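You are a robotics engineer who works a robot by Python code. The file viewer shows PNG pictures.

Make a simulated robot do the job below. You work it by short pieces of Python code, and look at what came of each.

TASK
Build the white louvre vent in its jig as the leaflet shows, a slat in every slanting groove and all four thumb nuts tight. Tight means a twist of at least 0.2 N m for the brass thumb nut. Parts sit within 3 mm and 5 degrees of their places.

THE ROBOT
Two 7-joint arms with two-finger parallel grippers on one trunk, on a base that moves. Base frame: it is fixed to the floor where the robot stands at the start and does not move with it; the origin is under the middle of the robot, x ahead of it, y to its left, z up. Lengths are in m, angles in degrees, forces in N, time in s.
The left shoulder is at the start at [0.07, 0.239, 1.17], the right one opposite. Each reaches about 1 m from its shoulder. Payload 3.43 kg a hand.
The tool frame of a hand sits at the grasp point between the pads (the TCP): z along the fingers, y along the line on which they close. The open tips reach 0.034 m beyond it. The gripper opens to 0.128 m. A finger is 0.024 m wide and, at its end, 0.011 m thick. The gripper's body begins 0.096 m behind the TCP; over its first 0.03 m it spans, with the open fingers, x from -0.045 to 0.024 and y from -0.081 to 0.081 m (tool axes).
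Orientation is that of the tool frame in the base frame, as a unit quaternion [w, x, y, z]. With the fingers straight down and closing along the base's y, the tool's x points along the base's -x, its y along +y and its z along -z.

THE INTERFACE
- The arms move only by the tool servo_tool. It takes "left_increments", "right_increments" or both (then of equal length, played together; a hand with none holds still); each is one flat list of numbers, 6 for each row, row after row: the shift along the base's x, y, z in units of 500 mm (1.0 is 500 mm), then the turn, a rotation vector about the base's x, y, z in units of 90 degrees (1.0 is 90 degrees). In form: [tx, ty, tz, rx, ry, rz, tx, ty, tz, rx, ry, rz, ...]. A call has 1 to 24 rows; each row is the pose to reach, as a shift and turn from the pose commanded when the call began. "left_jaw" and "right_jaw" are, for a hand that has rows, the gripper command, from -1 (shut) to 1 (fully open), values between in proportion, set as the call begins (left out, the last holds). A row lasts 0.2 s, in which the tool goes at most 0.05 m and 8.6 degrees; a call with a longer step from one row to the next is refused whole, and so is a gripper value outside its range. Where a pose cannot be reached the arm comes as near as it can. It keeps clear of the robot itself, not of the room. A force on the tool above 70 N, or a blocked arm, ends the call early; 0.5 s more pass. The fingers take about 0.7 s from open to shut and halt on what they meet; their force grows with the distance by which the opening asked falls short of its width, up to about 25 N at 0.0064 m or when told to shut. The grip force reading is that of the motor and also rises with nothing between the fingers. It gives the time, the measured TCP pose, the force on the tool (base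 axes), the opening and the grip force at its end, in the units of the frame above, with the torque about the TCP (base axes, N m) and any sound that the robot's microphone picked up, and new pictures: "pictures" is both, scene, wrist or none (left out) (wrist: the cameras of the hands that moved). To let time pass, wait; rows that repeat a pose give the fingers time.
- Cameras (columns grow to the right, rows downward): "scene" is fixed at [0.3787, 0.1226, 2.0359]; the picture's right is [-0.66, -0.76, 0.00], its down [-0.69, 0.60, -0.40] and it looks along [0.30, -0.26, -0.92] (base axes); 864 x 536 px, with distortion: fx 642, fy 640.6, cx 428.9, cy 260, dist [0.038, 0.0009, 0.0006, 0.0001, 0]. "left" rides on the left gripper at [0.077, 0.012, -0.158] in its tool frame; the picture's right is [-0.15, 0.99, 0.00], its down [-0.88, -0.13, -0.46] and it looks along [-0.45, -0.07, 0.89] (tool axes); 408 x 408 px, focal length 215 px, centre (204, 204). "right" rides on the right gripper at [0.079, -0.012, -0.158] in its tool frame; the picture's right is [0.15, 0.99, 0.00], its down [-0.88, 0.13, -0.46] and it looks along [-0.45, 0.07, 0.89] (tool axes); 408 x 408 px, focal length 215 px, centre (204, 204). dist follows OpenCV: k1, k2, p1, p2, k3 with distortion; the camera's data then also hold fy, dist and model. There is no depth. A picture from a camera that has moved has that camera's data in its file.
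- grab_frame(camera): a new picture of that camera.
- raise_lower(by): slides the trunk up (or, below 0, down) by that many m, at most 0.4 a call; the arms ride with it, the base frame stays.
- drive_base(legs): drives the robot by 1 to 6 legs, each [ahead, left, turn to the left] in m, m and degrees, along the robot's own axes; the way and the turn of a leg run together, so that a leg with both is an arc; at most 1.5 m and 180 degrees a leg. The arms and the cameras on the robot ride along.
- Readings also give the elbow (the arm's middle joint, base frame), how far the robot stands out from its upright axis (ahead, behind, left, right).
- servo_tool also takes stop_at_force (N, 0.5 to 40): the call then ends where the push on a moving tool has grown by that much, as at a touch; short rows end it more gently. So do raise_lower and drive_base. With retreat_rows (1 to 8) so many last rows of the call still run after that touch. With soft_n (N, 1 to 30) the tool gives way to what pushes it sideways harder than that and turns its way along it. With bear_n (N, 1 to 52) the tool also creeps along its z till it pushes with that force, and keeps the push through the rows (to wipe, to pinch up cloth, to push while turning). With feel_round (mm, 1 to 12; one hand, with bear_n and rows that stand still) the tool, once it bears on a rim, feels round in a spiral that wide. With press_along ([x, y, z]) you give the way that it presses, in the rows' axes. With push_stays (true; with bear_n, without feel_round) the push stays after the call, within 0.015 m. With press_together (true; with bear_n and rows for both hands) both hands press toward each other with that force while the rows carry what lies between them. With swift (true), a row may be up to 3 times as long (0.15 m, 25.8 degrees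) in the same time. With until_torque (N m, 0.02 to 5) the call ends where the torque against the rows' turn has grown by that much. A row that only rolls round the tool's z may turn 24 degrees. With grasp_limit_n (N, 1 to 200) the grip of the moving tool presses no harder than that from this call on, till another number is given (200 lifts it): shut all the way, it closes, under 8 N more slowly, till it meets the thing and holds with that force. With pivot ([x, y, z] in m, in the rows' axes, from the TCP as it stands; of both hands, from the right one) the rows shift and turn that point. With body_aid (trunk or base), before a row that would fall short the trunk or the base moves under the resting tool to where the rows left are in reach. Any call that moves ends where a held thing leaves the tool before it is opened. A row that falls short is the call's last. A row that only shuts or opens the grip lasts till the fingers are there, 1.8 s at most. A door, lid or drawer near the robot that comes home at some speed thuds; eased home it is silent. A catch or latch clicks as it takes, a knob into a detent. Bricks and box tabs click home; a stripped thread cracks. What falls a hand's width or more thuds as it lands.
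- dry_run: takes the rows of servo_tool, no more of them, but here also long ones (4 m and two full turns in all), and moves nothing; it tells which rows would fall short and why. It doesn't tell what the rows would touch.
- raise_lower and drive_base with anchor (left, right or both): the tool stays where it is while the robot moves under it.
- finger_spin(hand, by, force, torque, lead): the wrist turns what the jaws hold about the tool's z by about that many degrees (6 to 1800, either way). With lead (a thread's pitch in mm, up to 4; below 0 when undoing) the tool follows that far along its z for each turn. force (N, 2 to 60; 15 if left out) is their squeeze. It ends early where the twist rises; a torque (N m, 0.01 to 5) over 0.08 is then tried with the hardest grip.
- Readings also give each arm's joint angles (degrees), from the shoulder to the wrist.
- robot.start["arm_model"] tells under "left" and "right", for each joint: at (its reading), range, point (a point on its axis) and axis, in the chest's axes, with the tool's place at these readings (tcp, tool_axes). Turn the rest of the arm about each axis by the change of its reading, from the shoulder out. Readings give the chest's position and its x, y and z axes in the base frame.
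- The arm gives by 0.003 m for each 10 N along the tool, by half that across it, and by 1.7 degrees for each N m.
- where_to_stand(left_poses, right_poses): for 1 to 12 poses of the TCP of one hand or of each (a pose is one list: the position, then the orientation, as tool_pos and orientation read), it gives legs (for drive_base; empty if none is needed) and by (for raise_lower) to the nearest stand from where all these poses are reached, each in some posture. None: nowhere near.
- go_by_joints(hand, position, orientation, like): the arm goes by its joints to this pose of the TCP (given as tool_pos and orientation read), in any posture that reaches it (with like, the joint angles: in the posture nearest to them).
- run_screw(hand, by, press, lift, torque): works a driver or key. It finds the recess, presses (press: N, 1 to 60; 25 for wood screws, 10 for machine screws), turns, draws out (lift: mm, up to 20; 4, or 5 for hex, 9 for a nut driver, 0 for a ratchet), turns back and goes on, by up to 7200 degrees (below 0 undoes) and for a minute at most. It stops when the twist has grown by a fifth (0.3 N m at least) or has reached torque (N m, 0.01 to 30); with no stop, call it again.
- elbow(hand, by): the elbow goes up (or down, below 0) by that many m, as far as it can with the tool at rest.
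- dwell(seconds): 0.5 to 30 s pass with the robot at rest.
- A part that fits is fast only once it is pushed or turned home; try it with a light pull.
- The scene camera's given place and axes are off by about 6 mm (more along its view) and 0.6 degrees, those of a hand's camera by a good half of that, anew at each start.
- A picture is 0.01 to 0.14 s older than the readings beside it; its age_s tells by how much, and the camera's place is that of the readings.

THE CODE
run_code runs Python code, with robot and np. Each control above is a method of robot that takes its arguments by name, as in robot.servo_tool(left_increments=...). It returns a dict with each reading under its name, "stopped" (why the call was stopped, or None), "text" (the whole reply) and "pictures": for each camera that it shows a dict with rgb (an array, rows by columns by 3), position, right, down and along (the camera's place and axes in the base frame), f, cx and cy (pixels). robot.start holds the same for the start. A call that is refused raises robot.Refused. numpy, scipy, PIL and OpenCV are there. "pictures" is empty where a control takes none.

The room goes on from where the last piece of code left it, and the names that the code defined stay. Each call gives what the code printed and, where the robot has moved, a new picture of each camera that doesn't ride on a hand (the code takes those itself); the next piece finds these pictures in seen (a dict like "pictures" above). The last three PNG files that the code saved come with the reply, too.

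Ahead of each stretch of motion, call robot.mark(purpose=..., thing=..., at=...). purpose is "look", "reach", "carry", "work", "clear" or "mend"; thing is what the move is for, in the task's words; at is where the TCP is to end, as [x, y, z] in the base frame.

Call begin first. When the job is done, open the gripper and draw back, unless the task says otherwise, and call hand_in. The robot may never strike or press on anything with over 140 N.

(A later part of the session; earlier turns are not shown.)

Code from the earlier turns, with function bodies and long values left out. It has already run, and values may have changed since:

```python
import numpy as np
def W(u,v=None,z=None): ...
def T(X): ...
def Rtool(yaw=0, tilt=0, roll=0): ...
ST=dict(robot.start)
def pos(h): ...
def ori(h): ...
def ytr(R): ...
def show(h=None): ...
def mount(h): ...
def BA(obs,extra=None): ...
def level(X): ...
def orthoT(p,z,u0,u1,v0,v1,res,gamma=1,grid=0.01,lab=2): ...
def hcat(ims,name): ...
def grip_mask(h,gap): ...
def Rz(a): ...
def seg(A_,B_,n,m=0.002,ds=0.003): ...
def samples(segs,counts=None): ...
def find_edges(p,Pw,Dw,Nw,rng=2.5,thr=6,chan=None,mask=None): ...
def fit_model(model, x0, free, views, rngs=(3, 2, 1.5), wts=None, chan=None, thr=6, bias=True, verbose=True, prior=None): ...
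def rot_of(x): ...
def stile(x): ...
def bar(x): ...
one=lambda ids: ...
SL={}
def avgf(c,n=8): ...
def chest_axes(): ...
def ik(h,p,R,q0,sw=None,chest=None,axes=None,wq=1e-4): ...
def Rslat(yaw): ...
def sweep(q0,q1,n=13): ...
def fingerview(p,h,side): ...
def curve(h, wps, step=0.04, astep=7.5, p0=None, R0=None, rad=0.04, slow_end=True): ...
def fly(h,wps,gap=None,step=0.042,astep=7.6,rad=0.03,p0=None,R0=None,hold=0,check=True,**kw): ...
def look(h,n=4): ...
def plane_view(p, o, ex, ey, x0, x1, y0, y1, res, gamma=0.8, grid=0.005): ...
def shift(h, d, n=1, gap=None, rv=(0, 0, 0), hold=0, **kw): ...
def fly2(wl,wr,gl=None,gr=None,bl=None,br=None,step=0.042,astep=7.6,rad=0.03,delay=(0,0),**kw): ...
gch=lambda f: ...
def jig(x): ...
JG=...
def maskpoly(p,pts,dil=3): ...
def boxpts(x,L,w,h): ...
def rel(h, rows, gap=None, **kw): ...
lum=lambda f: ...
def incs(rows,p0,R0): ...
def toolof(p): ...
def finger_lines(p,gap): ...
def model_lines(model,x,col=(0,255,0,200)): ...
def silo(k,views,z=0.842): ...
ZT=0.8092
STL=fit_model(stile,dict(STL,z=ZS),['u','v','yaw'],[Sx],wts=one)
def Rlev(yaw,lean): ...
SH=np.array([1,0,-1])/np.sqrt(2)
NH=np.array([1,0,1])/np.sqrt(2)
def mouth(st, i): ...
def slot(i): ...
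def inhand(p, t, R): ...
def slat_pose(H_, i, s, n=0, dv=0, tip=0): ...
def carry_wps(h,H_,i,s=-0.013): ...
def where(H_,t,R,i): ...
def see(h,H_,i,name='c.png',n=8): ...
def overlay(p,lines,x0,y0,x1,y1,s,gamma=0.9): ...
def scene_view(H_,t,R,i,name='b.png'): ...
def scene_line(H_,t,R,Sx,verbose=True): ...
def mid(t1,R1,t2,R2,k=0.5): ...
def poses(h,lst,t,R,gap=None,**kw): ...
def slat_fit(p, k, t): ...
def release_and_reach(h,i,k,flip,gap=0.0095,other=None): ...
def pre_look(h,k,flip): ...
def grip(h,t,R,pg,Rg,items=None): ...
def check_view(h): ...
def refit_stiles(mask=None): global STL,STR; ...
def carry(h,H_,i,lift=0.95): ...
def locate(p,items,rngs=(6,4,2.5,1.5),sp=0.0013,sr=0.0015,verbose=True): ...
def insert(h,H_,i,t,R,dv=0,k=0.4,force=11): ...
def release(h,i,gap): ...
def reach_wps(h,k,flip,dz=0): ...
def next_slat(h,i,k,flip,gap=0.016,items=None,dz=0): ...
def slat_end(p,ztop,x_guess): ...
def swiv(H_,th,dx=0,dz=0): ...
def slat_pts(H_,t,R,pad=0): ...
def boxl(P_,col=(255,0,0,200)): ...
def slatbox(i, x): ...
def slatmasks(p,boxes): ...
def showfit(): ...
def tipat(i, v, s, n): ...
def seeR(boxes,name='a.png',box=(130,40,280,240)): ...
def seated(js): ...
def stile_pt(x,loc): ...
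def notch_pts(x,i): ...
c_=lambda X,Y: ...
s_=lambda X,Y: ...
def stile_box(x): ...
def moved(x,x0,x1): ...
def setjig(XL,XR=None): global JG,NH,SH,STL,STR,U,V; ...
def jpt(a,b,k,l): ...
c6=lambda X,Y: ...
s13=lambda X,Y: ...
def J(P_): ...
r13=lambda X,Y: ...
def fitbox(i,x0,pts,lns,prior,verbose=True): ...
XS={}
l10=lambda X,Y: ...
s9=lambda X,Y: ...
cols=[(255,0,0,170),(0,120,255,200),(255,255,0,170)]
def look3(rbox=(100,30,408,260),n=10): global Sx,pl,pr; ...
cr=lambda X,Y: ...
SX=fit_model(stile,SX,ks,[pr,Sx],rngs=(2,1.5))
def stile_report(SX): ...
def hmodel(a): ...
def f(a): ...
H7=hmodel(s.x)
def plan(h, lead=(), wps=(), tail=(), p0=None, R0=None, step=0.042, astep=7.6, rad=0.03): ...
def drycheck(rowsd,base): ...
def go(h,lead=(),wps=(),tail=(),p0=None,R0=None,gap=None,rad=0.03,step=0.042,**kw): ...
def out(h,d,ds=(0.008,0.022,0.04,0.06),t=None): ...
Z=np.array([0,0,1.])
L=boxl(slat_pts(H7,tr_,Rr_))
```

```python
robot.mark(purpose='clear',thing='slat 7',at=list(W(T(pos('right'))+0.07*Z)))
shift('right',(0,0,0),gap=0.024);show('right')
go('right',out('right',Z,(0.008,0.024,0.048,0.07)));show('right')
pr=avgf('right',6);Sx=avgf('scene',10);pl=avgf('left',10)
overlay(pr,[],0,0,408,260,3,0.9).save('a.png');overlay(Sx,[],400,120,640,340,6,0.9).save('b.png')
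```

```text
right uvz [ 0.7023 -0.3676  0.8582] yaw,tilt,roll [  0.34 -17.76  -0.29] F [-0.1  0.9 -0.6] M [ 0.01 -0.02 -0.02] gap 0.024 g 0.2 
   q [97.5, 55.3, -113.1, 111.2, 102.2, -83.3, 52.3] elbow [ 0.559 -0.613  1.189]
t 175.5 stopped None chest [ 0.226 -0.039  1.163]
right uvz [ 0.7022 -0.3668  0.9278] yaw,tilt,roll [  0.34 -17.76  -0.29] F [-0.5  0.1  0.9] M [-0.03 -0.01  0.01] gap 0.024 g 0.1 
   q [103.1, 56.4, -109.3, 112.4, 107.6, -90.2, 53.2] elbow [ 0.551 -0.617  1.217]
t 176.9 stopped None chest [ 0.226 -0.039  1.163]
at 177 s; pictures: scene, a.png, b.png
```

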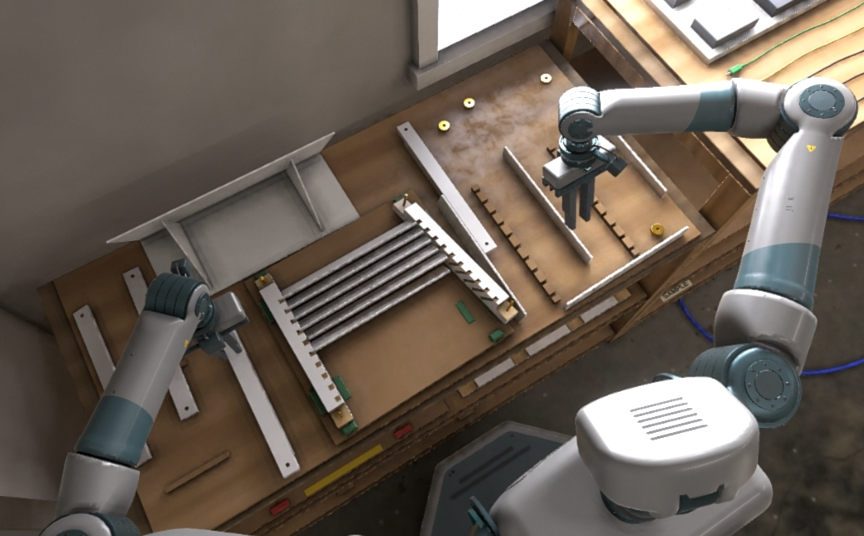

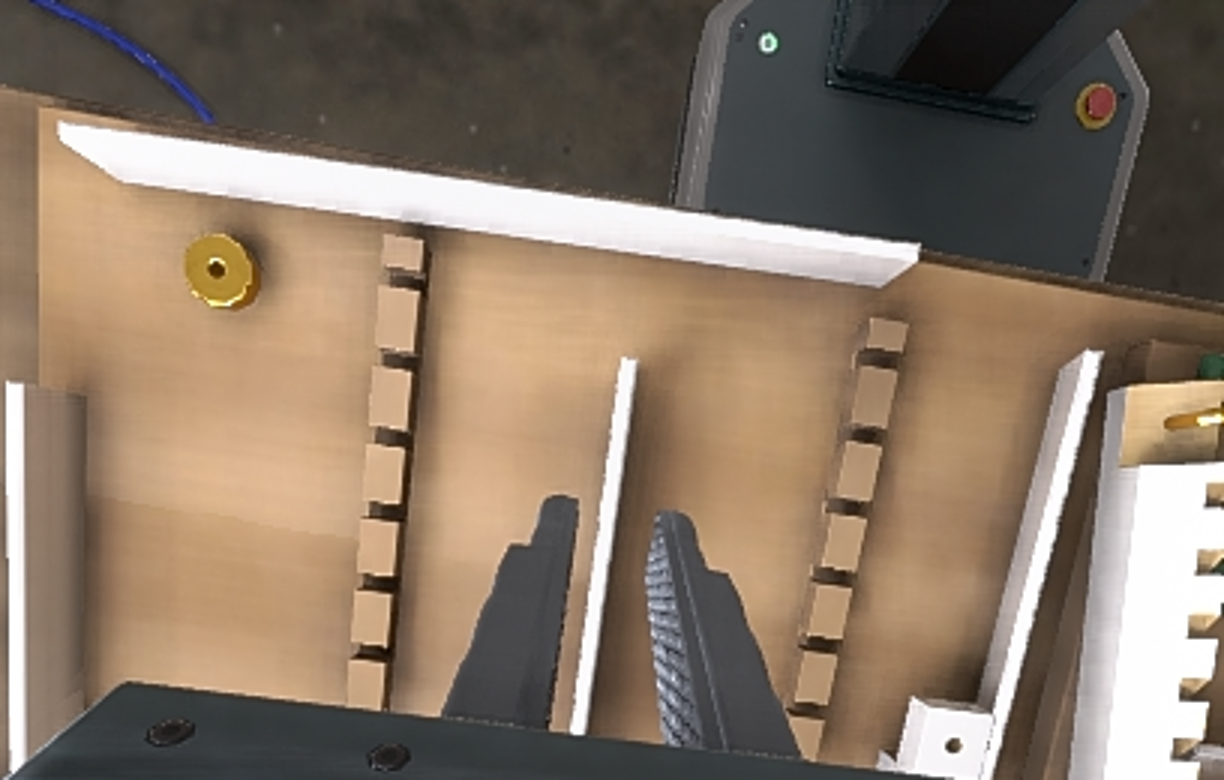

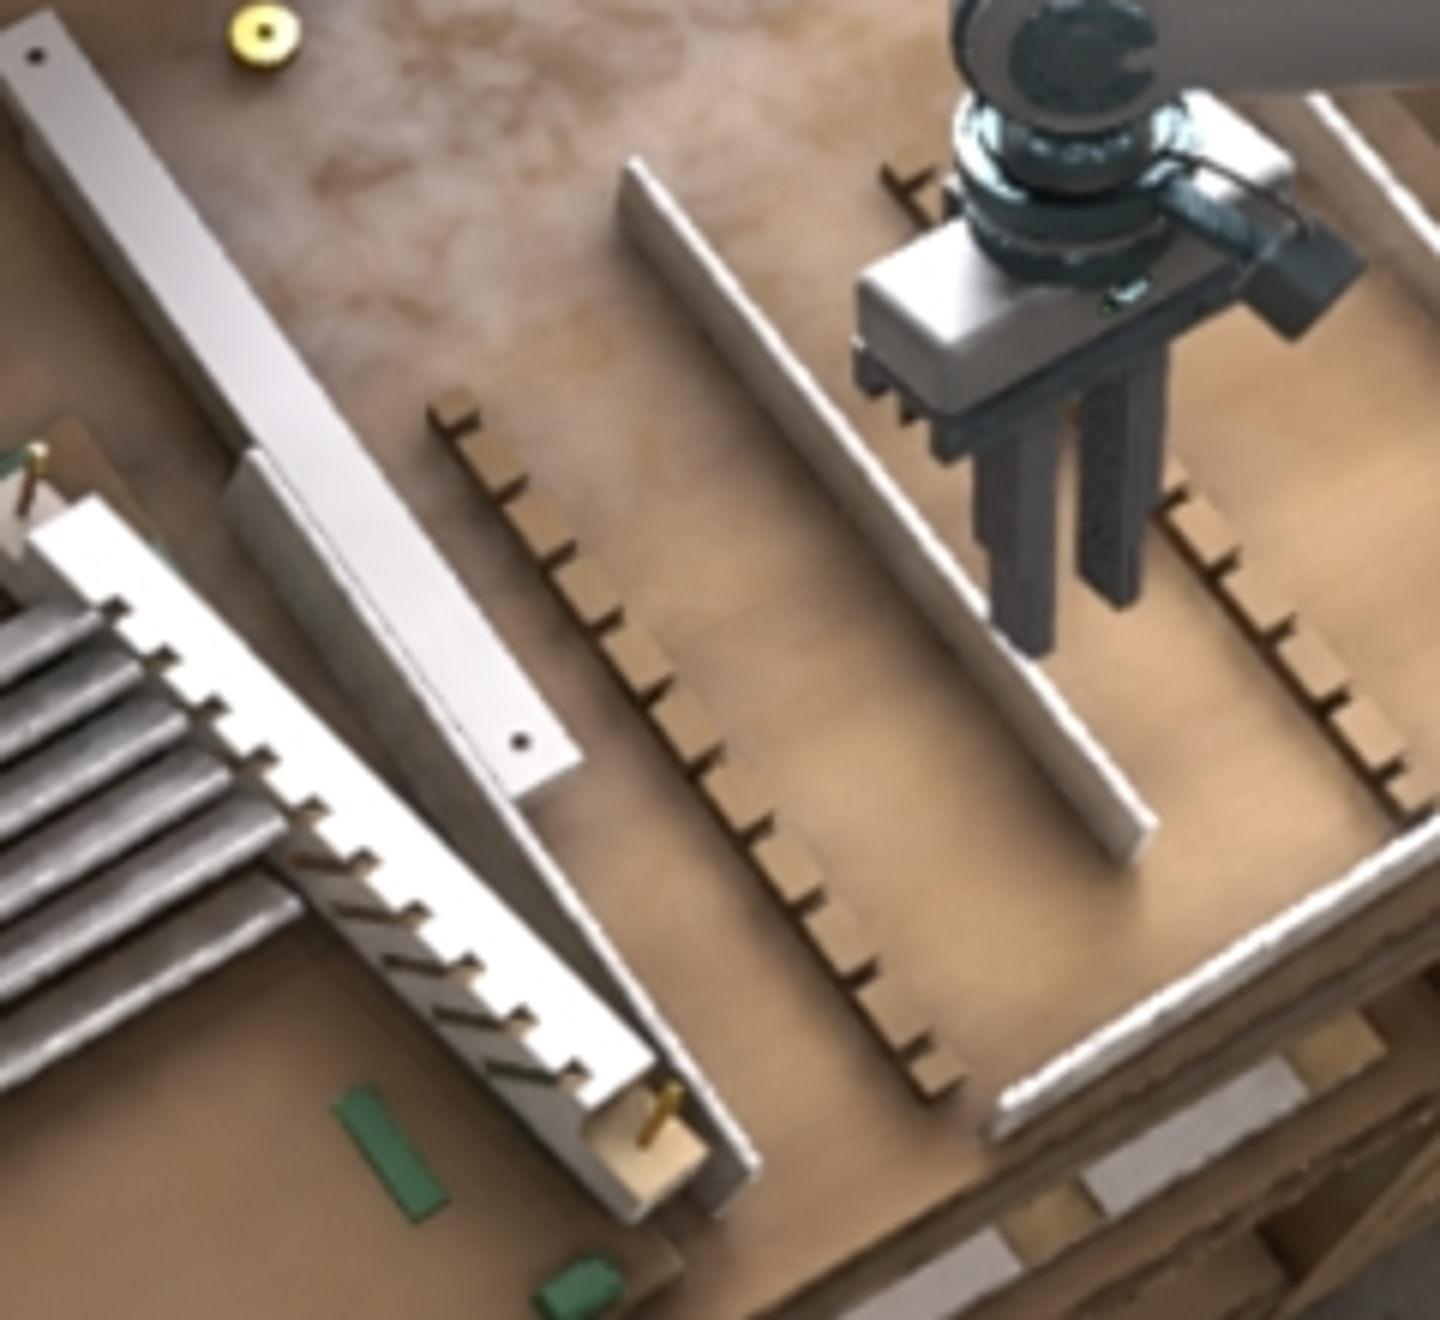

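```python
Sx['mask']=np.zeros(Sx['rgb'].shape[:2],bool)
SX2=fit_model(stile,SX,['u','v','yaw'],[Sx],rngs=(2,1.5));stile_report(SX2)
SL['F']=fit_model(bar,dict(SL['F'],u=0.783,v=-0.366,yaw=0.2,L=0.315,w=0.006),['u','v','yaw'],[Sx],rngs=(2,1.5))
YP=slot(5)[2];RP=Rlev(YP,45);print(YP)
t_=T(pos('left'));top=t_+[0,-0.01,0.045];end=tipat(5,0.018,-0.075,0.0);w=[(top,None)]
for k in(0.25,0.5,0.75):w.append((top+(end-top)*k+[0,0,0.025*np.sin(np.pi*k)],Rlev(179+(YP-179)*k,45*k)))
w+=[(end,RP),(tipat(5,0.018,-0.04,-0.001),RP)]
robot.mark(purpose='mend',thing='slat 6, in the way of the stile',at=list(W(tipat(5,0.018,0.018,-0.001))))
go('left',wps=w,tail=[(tipat(5,0.018,-0.022,-0.001),RP),(tipat(5,0.018,-0.014,-0.001),RP)],gap=0.013,rad=0.02);show('left')
pl=avgf('left',10);Sx=avgf('scene',8)
L=sum([boxl(slatbox(i,XS[i]),cols[i%3]) for i in (4,5)],[])+model_lines(stile,SX)+model_lines(jig,JG,(255,255,0,200))
hcat([overlay(pl,L,80,0,330,240,3.8,0.9),overlay(pl,[],80,0,330,240,3.8,0.9)],'a.png')
```

```text
{'u': 0.7731, 'v': -0.1332, 'yaw': 190.28} bias [0.26] n [143] med 0.08
far end inner bottom [165.9  28.2  14.3]
far end outer bottom [170.7  -2.    4.8]
near end inner bottom [-171.9  -25.3   14.8]
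near end outer bottom [-167.1  -55.5    5.3]
com [  0.1 -18.1  24.1]
{'u': 0.784, 'v': -0.3689, 'yaw': 0.2} bias [-0.11] n [125] med 0.07
91.26474030956963
Traceback (most recent call last):
  File "code109", line 9, in <module>
    go('left',wps=w,tail=[(tipat(5,0.018,-0.022,-0.001),RP),(tipat(5,0.018,-0.014,-0.001),RP)],gap=0.013,rad=0.02);show('left')
    ~~^^^^^^^^^^^^^^^^^^^^^^^^^^^^^^^^^^^^^^^^^^^^^^^^^^^^^^^^^^^^^^^^^^^^^^^^^^^^^^^^^^^^^^^^^^^^^^^^^^^^^^^^^^^^
  File "code103", line 14, in go
    rows=plan(h,lead,wps,tail,p0,R0,rad=rad,step=step);drycheck({h:rows},{h:(p0,R0)});return run(h,rows,gap,p0,R0,quiet=True,**kw)
                                                       ~~~~~~~~^^^^^^^^^^^^^^^^^^^^^^
  File "code103", line 11, in drycheck
    if 'every row is in reach' not in t: raise RuntimeError(t)
                                         ^^^^^^^^^^^^^^^^^^^^^
RuntimeError: left hand would fall short: row 13, 14, 15, 16 (row 13: joint 4 at its end (1 is at the shoulder); short by 0.015 m and 4.0 degrees; another posture of the arm reaches the last pose; with body_aid the robot looks for a place from which the rows are in reach)
at 177 s; pictures: scene
```

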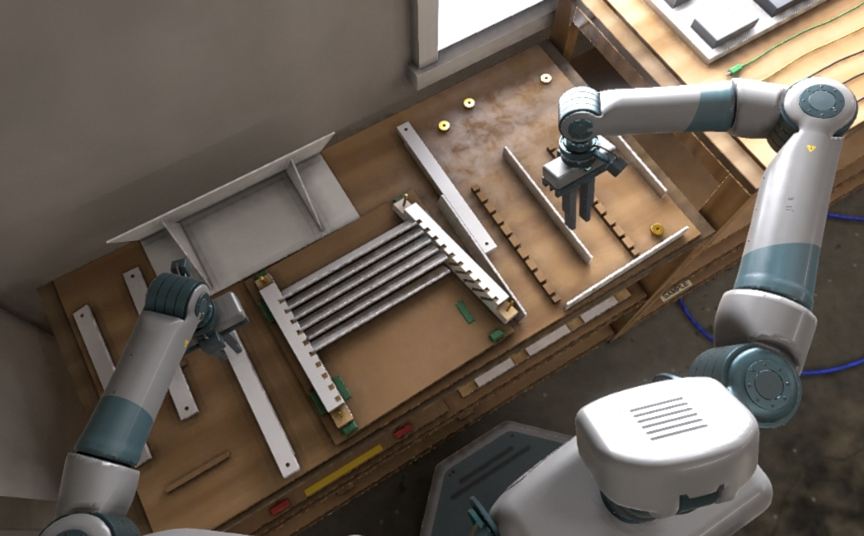

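```python
end=tipat(5,0.018,-0.04,0.035);w=[(top,None)]
for k in(0.25,0.5,0.75):w.append((top+(end-top)*k+[0.02*np.sin(np.pi*k),0,0.02*np.sin(np.pi*k)],Rlev(179+(YP-179)*k,45*k)))
w+=[(end,RP),(tipat(5,0.018,-0.034,0.006),RP)]
go('left',wps=w,tail=[(tipat(5,0.018,-0.028,0.0),RP),(tipat(5,0.018,-0.02,-0.001),RP),(tipat(5,0.018,-0.014,-0.001),RP)],gap=0.013,rad=0.02);show('left')
pl=avgf('left',10);Sx=avgf('scene',8)
L=sum([boxl(slatbox(i,XS[i]),cols[i%3]) for i in (4,5)],[])+model_lines(stile,SX)+model_lines(jig,JG,(255,255,0,200))
hcat([overlay(pl,L,80,0,330,240,3.8,0.9),overlay(pl,[],80,0,330,240,3.8,0.9)],'a.png')
```

```text
left uvz [0.7062 0.0169 0.8925] yaw,tilt,roll [91.56 44.99  1.33] F [ 0.2 -0.2  0.5] M [-0.02  0.03 -0.01] gap 0.0131 g 0.0 
   q [96.7, 12.7, -119.1, 141.8, -140.8, 100.2, 45.4] elbow [0.713 0.27  1.195]
t 182.1 stopped None chest [ 0.225 -0.04   1.161]
at 182 s; pictures: scene, a.png
```

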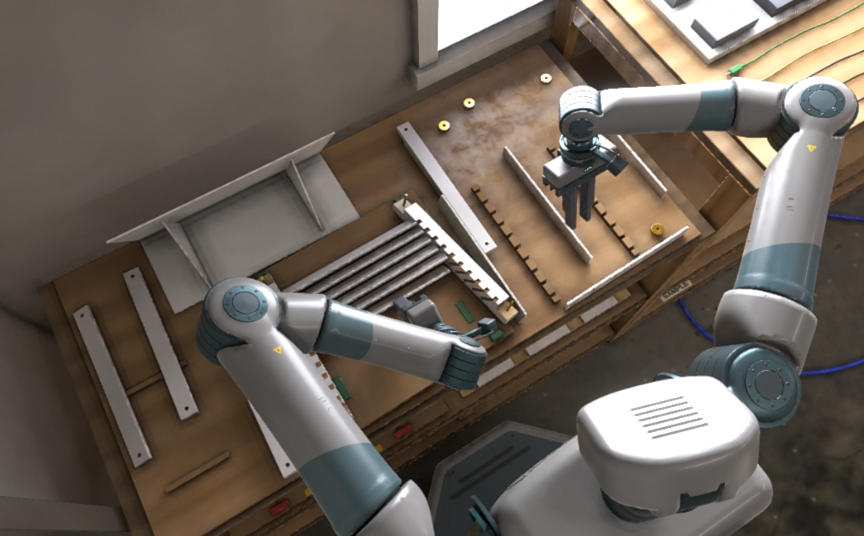

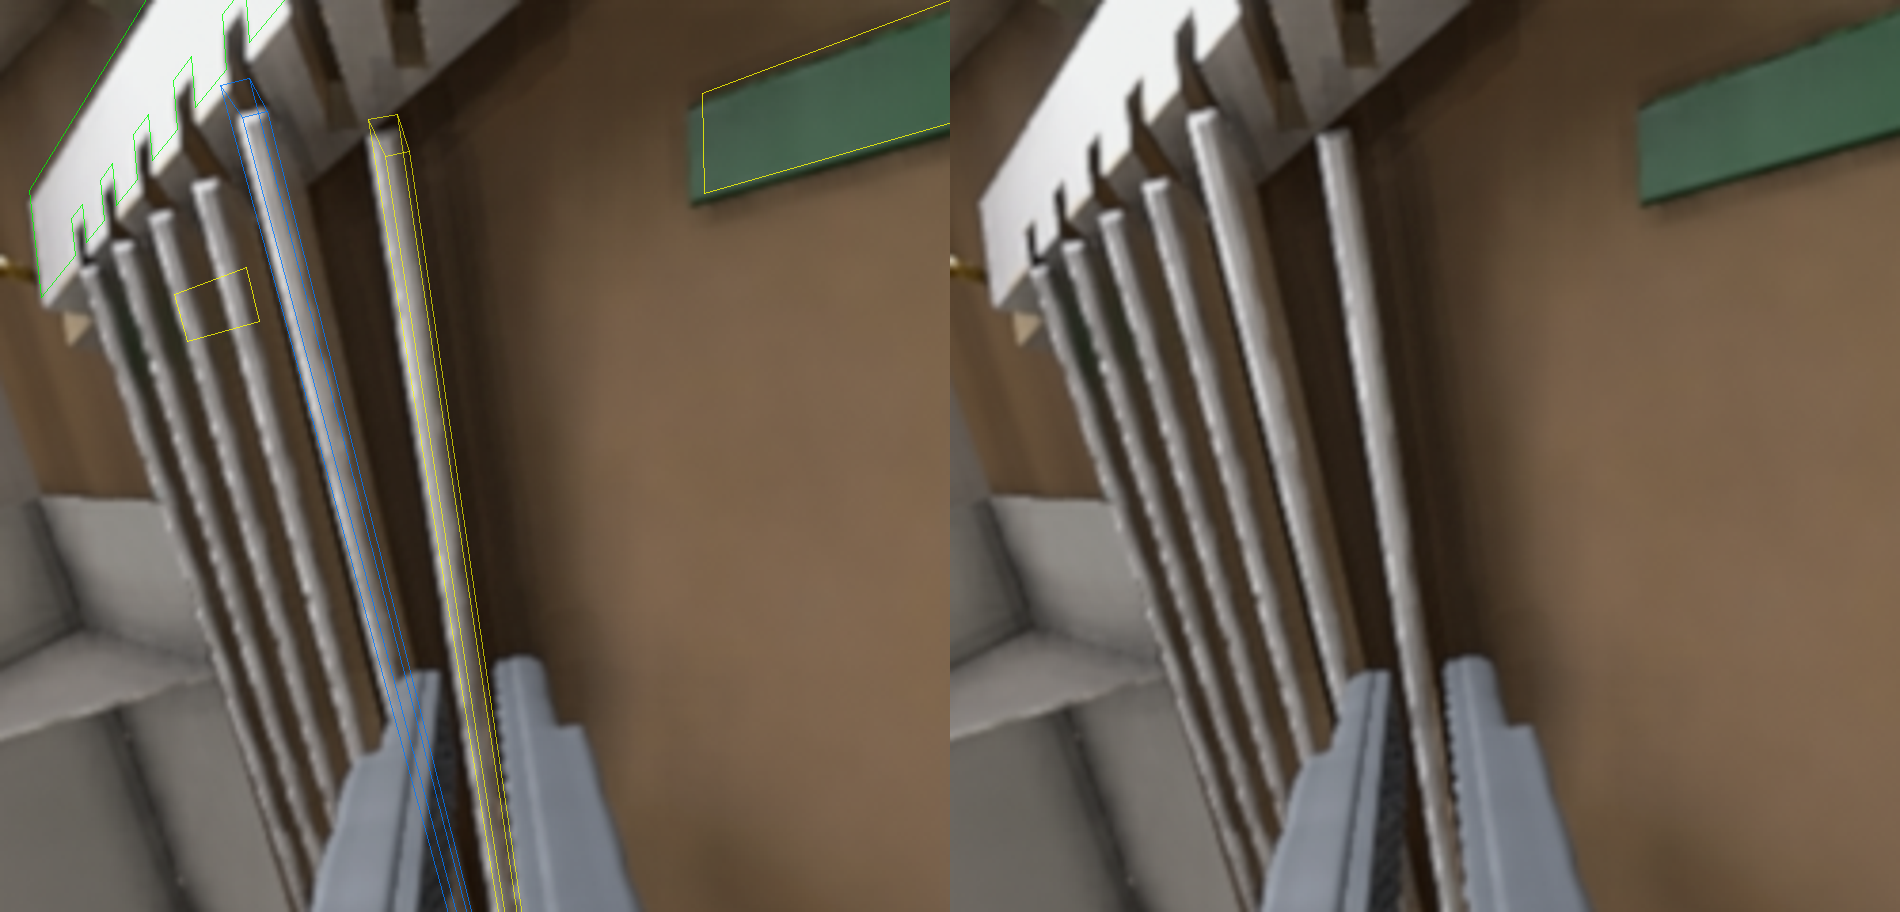

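```python
SXm=dict(SX,**{k:(SX[k]+SX2[k])/2 for k in('u','v','yaw')})
def jigNR(x):
    sg,o,R=jig(x);return sg[12:16],o,R
print(jigNR(JG)[0][0])
l38=lambda X,Y:(80+(X-950)/3.8-.5,Y/3.8-.5)
slatmasks(pl,[slatbox(i,XS[i]) for i in range(6)])
tl_,Rl_=locate(pl,[(stile,SXm),(jigNR,JG,gch)]);print(T(tl_),ytr(Rl_));d=T(tl_)-slot(5)[0];print('tip s,n',d@SH+0.034,d@NH)
XS[5]=fitbox(5,XS[5],[(pl,(2,3),l38(1333,131))],[(pl,(2,3),(6,7),l38(1405,620)),(pl,(2,3),(6,7),l38(1445,900))],[(4,0,0.4),(5,0,3),(2,38.5,1.5),(1,40,1.5)])
XS[4]=fitbox(4,XS[4],[(pl,(2,3),l38(1201,110)),(Sx,2,s13(818,930))],[(pl,(2,3),(6,7),l38(1327,650))],[(5,0,3),(2,43.5,1.5)])
L=sum([boxl(slatbox(i,XS[i]),cols[i%3]) for i in (4,5)],[])+model_lines(stile,SXm)+model_lines(jig,JG,(255,255,0,200))
overlay(pl,L,80,0,330,240,5,0.9).save('a.png')
```

```text
(array([-0.1296649 , -0.13255755,  0.        ]), array([-0.08030022, -0.13255755,  0.        ]), array([0., 1., 0.]), 0.004, 0.004)
view shift mm [-2.3 -0.9  1.6] deg [ 0.12  0.08 -0.36] bias 0.46 n [59, 26] med 0.09
[0.70364912 0.01714531 0.89361188] [91.28 44.9   1.22]
tip s,n -0.018197394401972634 -0.0014103245502831792
5 [-0.6 40.  38.3 -6.1  0.3  8.2] [-0.5  0.1  0.3  1.4  0.6  2.7 -0.1  0. ] [0.4 1.5 1.5 1.  0.4 1.5]
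    A lead s 40.0 n -6.0 play 0.6 | lower corner over plate -2.4
    A trail s 7.3 n -1.3 play 0.4 | lower corner over plate 24.1
    B lead s 38.3 n 0.2 play 1.8 | lower corner over plate 3.3
    B trail s 5.6 n 4.9 play 2.1 | lower corner over plate 29.7
4 [-11.2  23.4  43.5   7.3   6.7  -0.1] [-0.1 -0.4 -1.3  0.6 -0.  -0.   0. ] [0.4 1.8 1.5 1.8 2.4 3. ]
    A lead s 22.8 n 7.3 play -9.6 | lower corner over plate 19.0
    A trail s -10.2 n 7.3 play -7.5 | lower corner over plate 42.2
    B lead s 42.7 n 6.7 play 12.7 | lower corner over plate 4.4
    B trail s 9.8 n 6.6 play 10.5 | lower corner over plate 27.6
at 182 s; pictures: a.png
```

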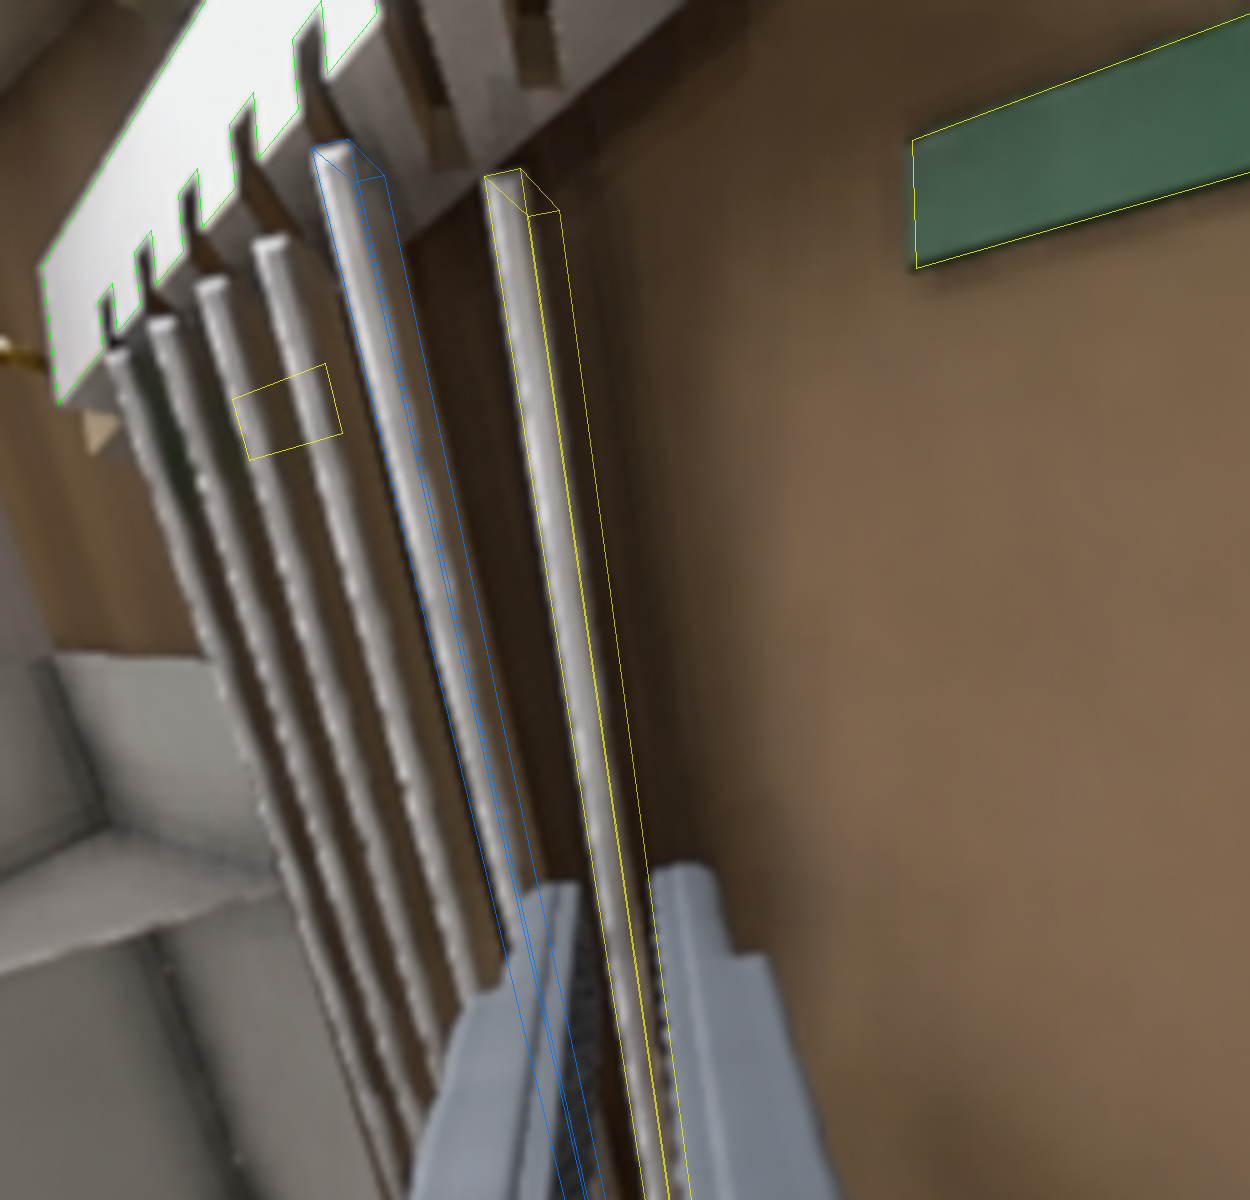

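```python
poses('left',[(tipat(5,0.0175,s,0.0),RP) for s in(-0.010,0,0.008,0.014,0.0185)],tl_,Rl_,stop_at_force=6);show('left')
shift('left',(0,0,0),gap=0);show('left')
pl=avgf('left',8);slatmasks(pl,[slatbox(i,XS[i]) for i in range(6)])
tl_,Rl_=locate(pl,[(stile,SXm),(jigNR,JG,gch)]);print(T(tl_),ytr(Rl_));d=T(tl_)-slot(5)[0];print('tip s,n',d@SH+0.034,d@NH)
P_=(W(slatbox(5,[-0.6,40.5,38.3,-1.5,0,0]))-tl_)@Rl_;print(P_.round(4))
H5=dict(A=(P_[0]+P_[1])/2*[1,0,1],B=(P_[4]+P_[5])/2*[1,0,1])
overlay(pl,boxl(slat_pts(H5,tl_,Rl_))+model_lines(stile,SXm)+model_lines(jig,JG,(255,255,0,200)),80,0,330,240,5,0.9).save('a.png')
```

```text
left uvz [0.732  0.0176 0.8658] yaw,tilt,roll [92.41 45.12  1.25] F [ 0.   0.4 -0.1] M [-0.01  0.02 -0.02] gap 0.0131 g 0.1 
   q [94.9, 14.1, -121.9, 136.8, -145.3, 95.7, 43.3] elbow [0.712 0.278 1.184]
t 184.2 stopped None chest [ 0.226 -0.04   1.164]
left uvz [0.7326 0.0167 0.8674] yaw,tilt,roll [91.82 45.17  1.11] F [ 0.4 -0.3  1.3] M [ 0.18 -0.06 -0.17] gap 0.0051 g 25.2 
   q [95.1, 14.1, -122.0, 136.8, -145.1, 95.5, 43.0] elbow [0.713 0.278 1.186]
t 184.7 stopped None chest [ 0.226 -0.04   1.164]
view shift mm [-3.5  0.2  1.5] deg [ 0.38  0.19 -0.22] bias 0.58 n [54, 17] med 0.14
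[0.72959249 0.01745608 0.86975543] [91.71 45.    1.43]
tip s,n 0.017016674832200044 6.562933096158433e-05
[[ 0.1221 -0.0019  0.0573]
 [ 0.1221  0.0041  0.0573]
 [ 0.1222 -0.0019  0.0243]
 [ 0.1222  0.0041  0.0243]
 [-0.1919 -0.0023  0.0557]
 [-0.1919  0.0037  0.0557]
 [-0.1918 -0.0023  0.0227]
 [-0.1918  0.0037  0.0227]]
at 185 s; pictures: scene, a.png
```

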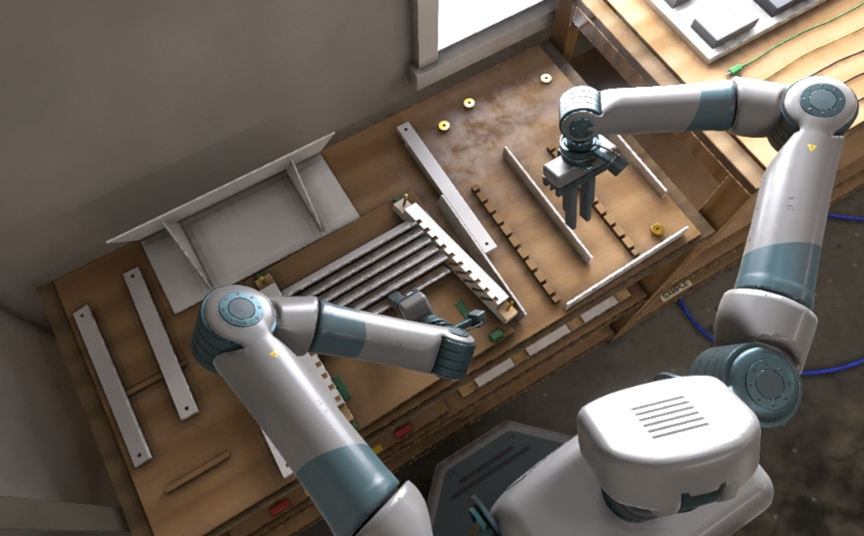

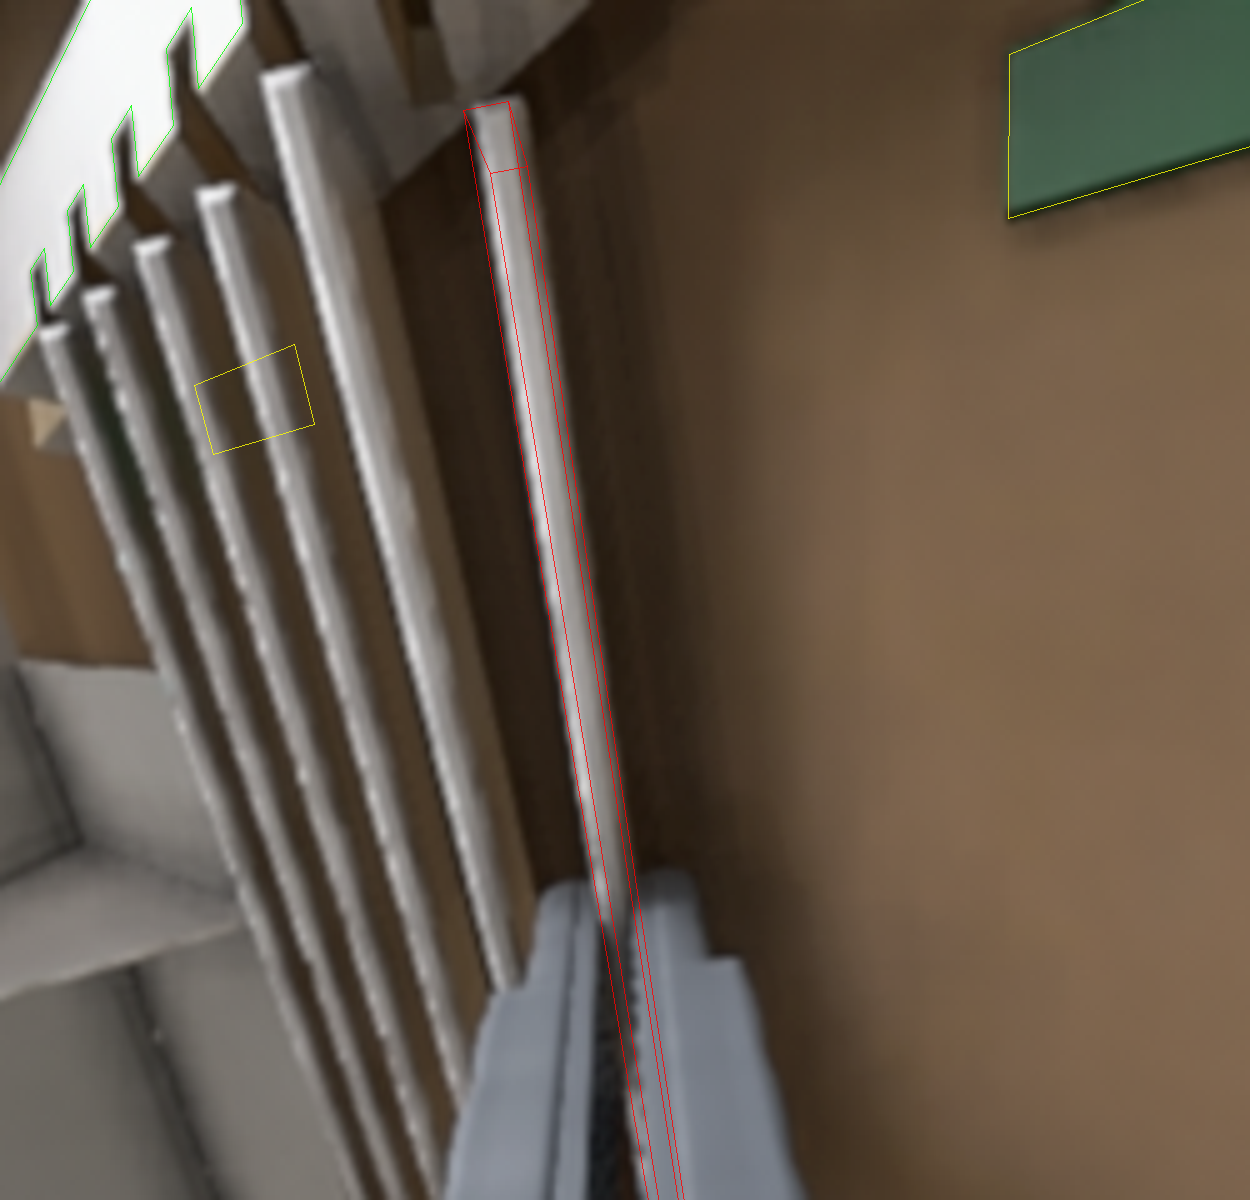

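```python
RK=Rtool(180);PK=np.array([0.815,0.288,ZT+0.0565])
robot.mark(purpose='mend',thing='slat 6, stood on the bench for now',at=list(W(PK)))
rel('left',[(-SH*d,SH*0.45) for d in(0.003,0.009,0.018,0.028,0.037,0.044,0.046)],stop_at_force=8);show('left')
if not ST['stopped']:
    t_=T(pos('left'));a=t_+0.03*NH+[0,0,0.03];b=PK+[0,0,0.1];w=[(a,RP)]
    for k in(0.25,0.5,0.75):w.append((a+(b-a)*k+[0,0,0.03*np.sin(np.pi*k)],Rlev(YP+(180-YP)*k,45*(1-k))))
    w+=[(b,RK),(PK+[0,0,0.035],RK)]
    lead=[(t_+0.006*NH+[0,0,0.002],None),(t_+0.016*NH+[0,0,0.008],None)];tail=[(PK+[0,0,0.02],RK),(PK+[0,0,0.011],RK)]
    for p_,R_ in plan('left',lead,w,tail):
        q=slat_pts(H5,p_,R_);print(T(p_).round(3),q[0].round(3),q[4].round(3))
```

```text
left uvz [0.7004 0.0175 0.898 ] yaw,tilt,roll [91.75 45.12  1.15] F [ 1.   0.5 -0.7] M [-0.02 -0.    0.  ] gap 0.0051 g 25.3 
   q [96.6, 12.6, -118.4, 142.7, -140.2, 101.3, 46.0] elbow [0.713 0.268 1.198]
t 187.2 stopped None chest [ 0.226 -0.04   1.164]
[0.705 0.018 0.904] [ 0.746 -0.104  0.862] [0.738 0.21  0.863]
[0.712 0.018 0.917] [ 0.753 -0.104  0.875] [0.745 0.21  0.876]
[0.722 0.024 0.948] [ 0.767 -0.096  0.905] [0.748 0.218 0.905]
[0.73  0.043 0.958] [ 0.785 -0.072  0.914] [0.733 0.237 0.913]
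[0.737 0.063 0.966] [ 0.802 -0.045  0.92 ] [0.714 0.256 0.918]
[0.744 0.084 0.973] [ 0.819 -0.017  0.925] [0.696 0.272 0.925]
[0.751 0.104 0.978] [0.835 0.011 0.928] [0.679 0.284 0.927]
[0.759 0.125 0.982] [0.85  0.04  0.931] [0.663 0.292 0.929]
[0.766 0.145 0.986] [0.864 0.07  0.933] [0.649 0.299 0.933]
[0.773 0.166 0.987] [0.877 0.1   0.933] [0.637 0.302 0.932]
[0.78  0.186 0.985] [0.89  0.131 0.931] [0.627 0.303 0.929]
[0.787 0.207 0.984] [0.901 0.161 0.928] [0.62  0.302 0.928]
[0.794 0.228 0.981] [0.912 0.193 0.924] [0.616 0.299 0.924]
[0.801 0.248 0.976] [0.921 0.224 0.92 ] [0.616 0.295 0.918]
[0.808 0.269 0.971] [0.93  0.255 0.914] [0.618 0.29  0.913]
[0.814 0.285 0.957] [0.936 0.28  0.9  ] [0.622 0.286 0.901]
[0.815 0.288 0.922] [0.937 0.285 0.864] [0.623 0.285 0.866]
[0.815 0.288 0.901] [0.937 0.285 0.843] [0.623 0.285 0.845]
[0.815 0.288 0.886] [0.937 0.285 0.828] [0.623 0.285 0.83 ]
[0.815 0.288 0.877] [0.937 0.285 0.819] [0.623 0.285 0.821]
at 187 s; pictures: scene
```

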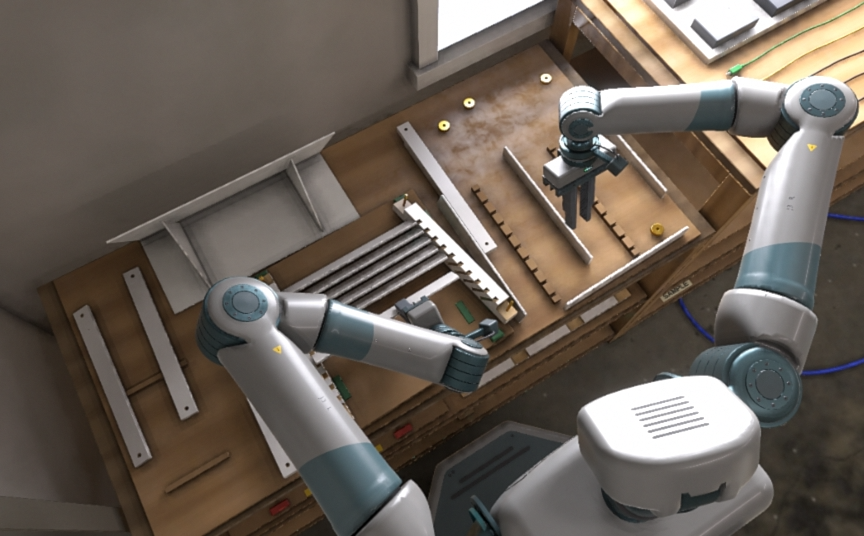

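```python
go('left',lead,w,tail,rad=0.02);show('left')
pl=avgf('left',8);Sx=avgf('scene',8);tl_,Rl_=locate(pl,[(stile,STL)]);print(T(tl_),ytr(Rl_));print(slat_pts(H5,tl_,Rl_)[[0,4]])
overlay(pl,boxl(slat_pts(H5,tl_,Rl_))+model_lines(stile,STL),60,0,408,280,4,0.9).save('a.png')
overlay(Sx,boxl(slat_pts(H5,tl_,Rl_)),200,175,540,480,4.5,0.9).save('b.png')
```

```text
left uvz [0.8172 0.289  0.8769] yaw,tilt,roll [179.94  -0.02   0.23] F [ 0.8  0.1 -0.5] M [-0.02 -0.04 -0.01] gap 0.0051 g 25.5 
   q [94.1, 52.4, -103.6, 103.2, -90.3, 79.3, 50.4] elbow [0.575 0.52  1.18 ]
t 192.4 stopped None chest [ 0.226 -0.039  1.165]
view shift mm [ 2.1 -1.2 -3.1] deg [ 0.01 -0.   -0.02] bias 0.20 n [79] med 0.08
[0.81853156 0.2884477  0.87544751] [-179.91   -0.1     0.19]
[[0.94049884 0.28582471 0.81796318]
 [0.62650622 0.28533288 0.82001883]]
at 192 s; pictures: scene, a.png, b.png
```

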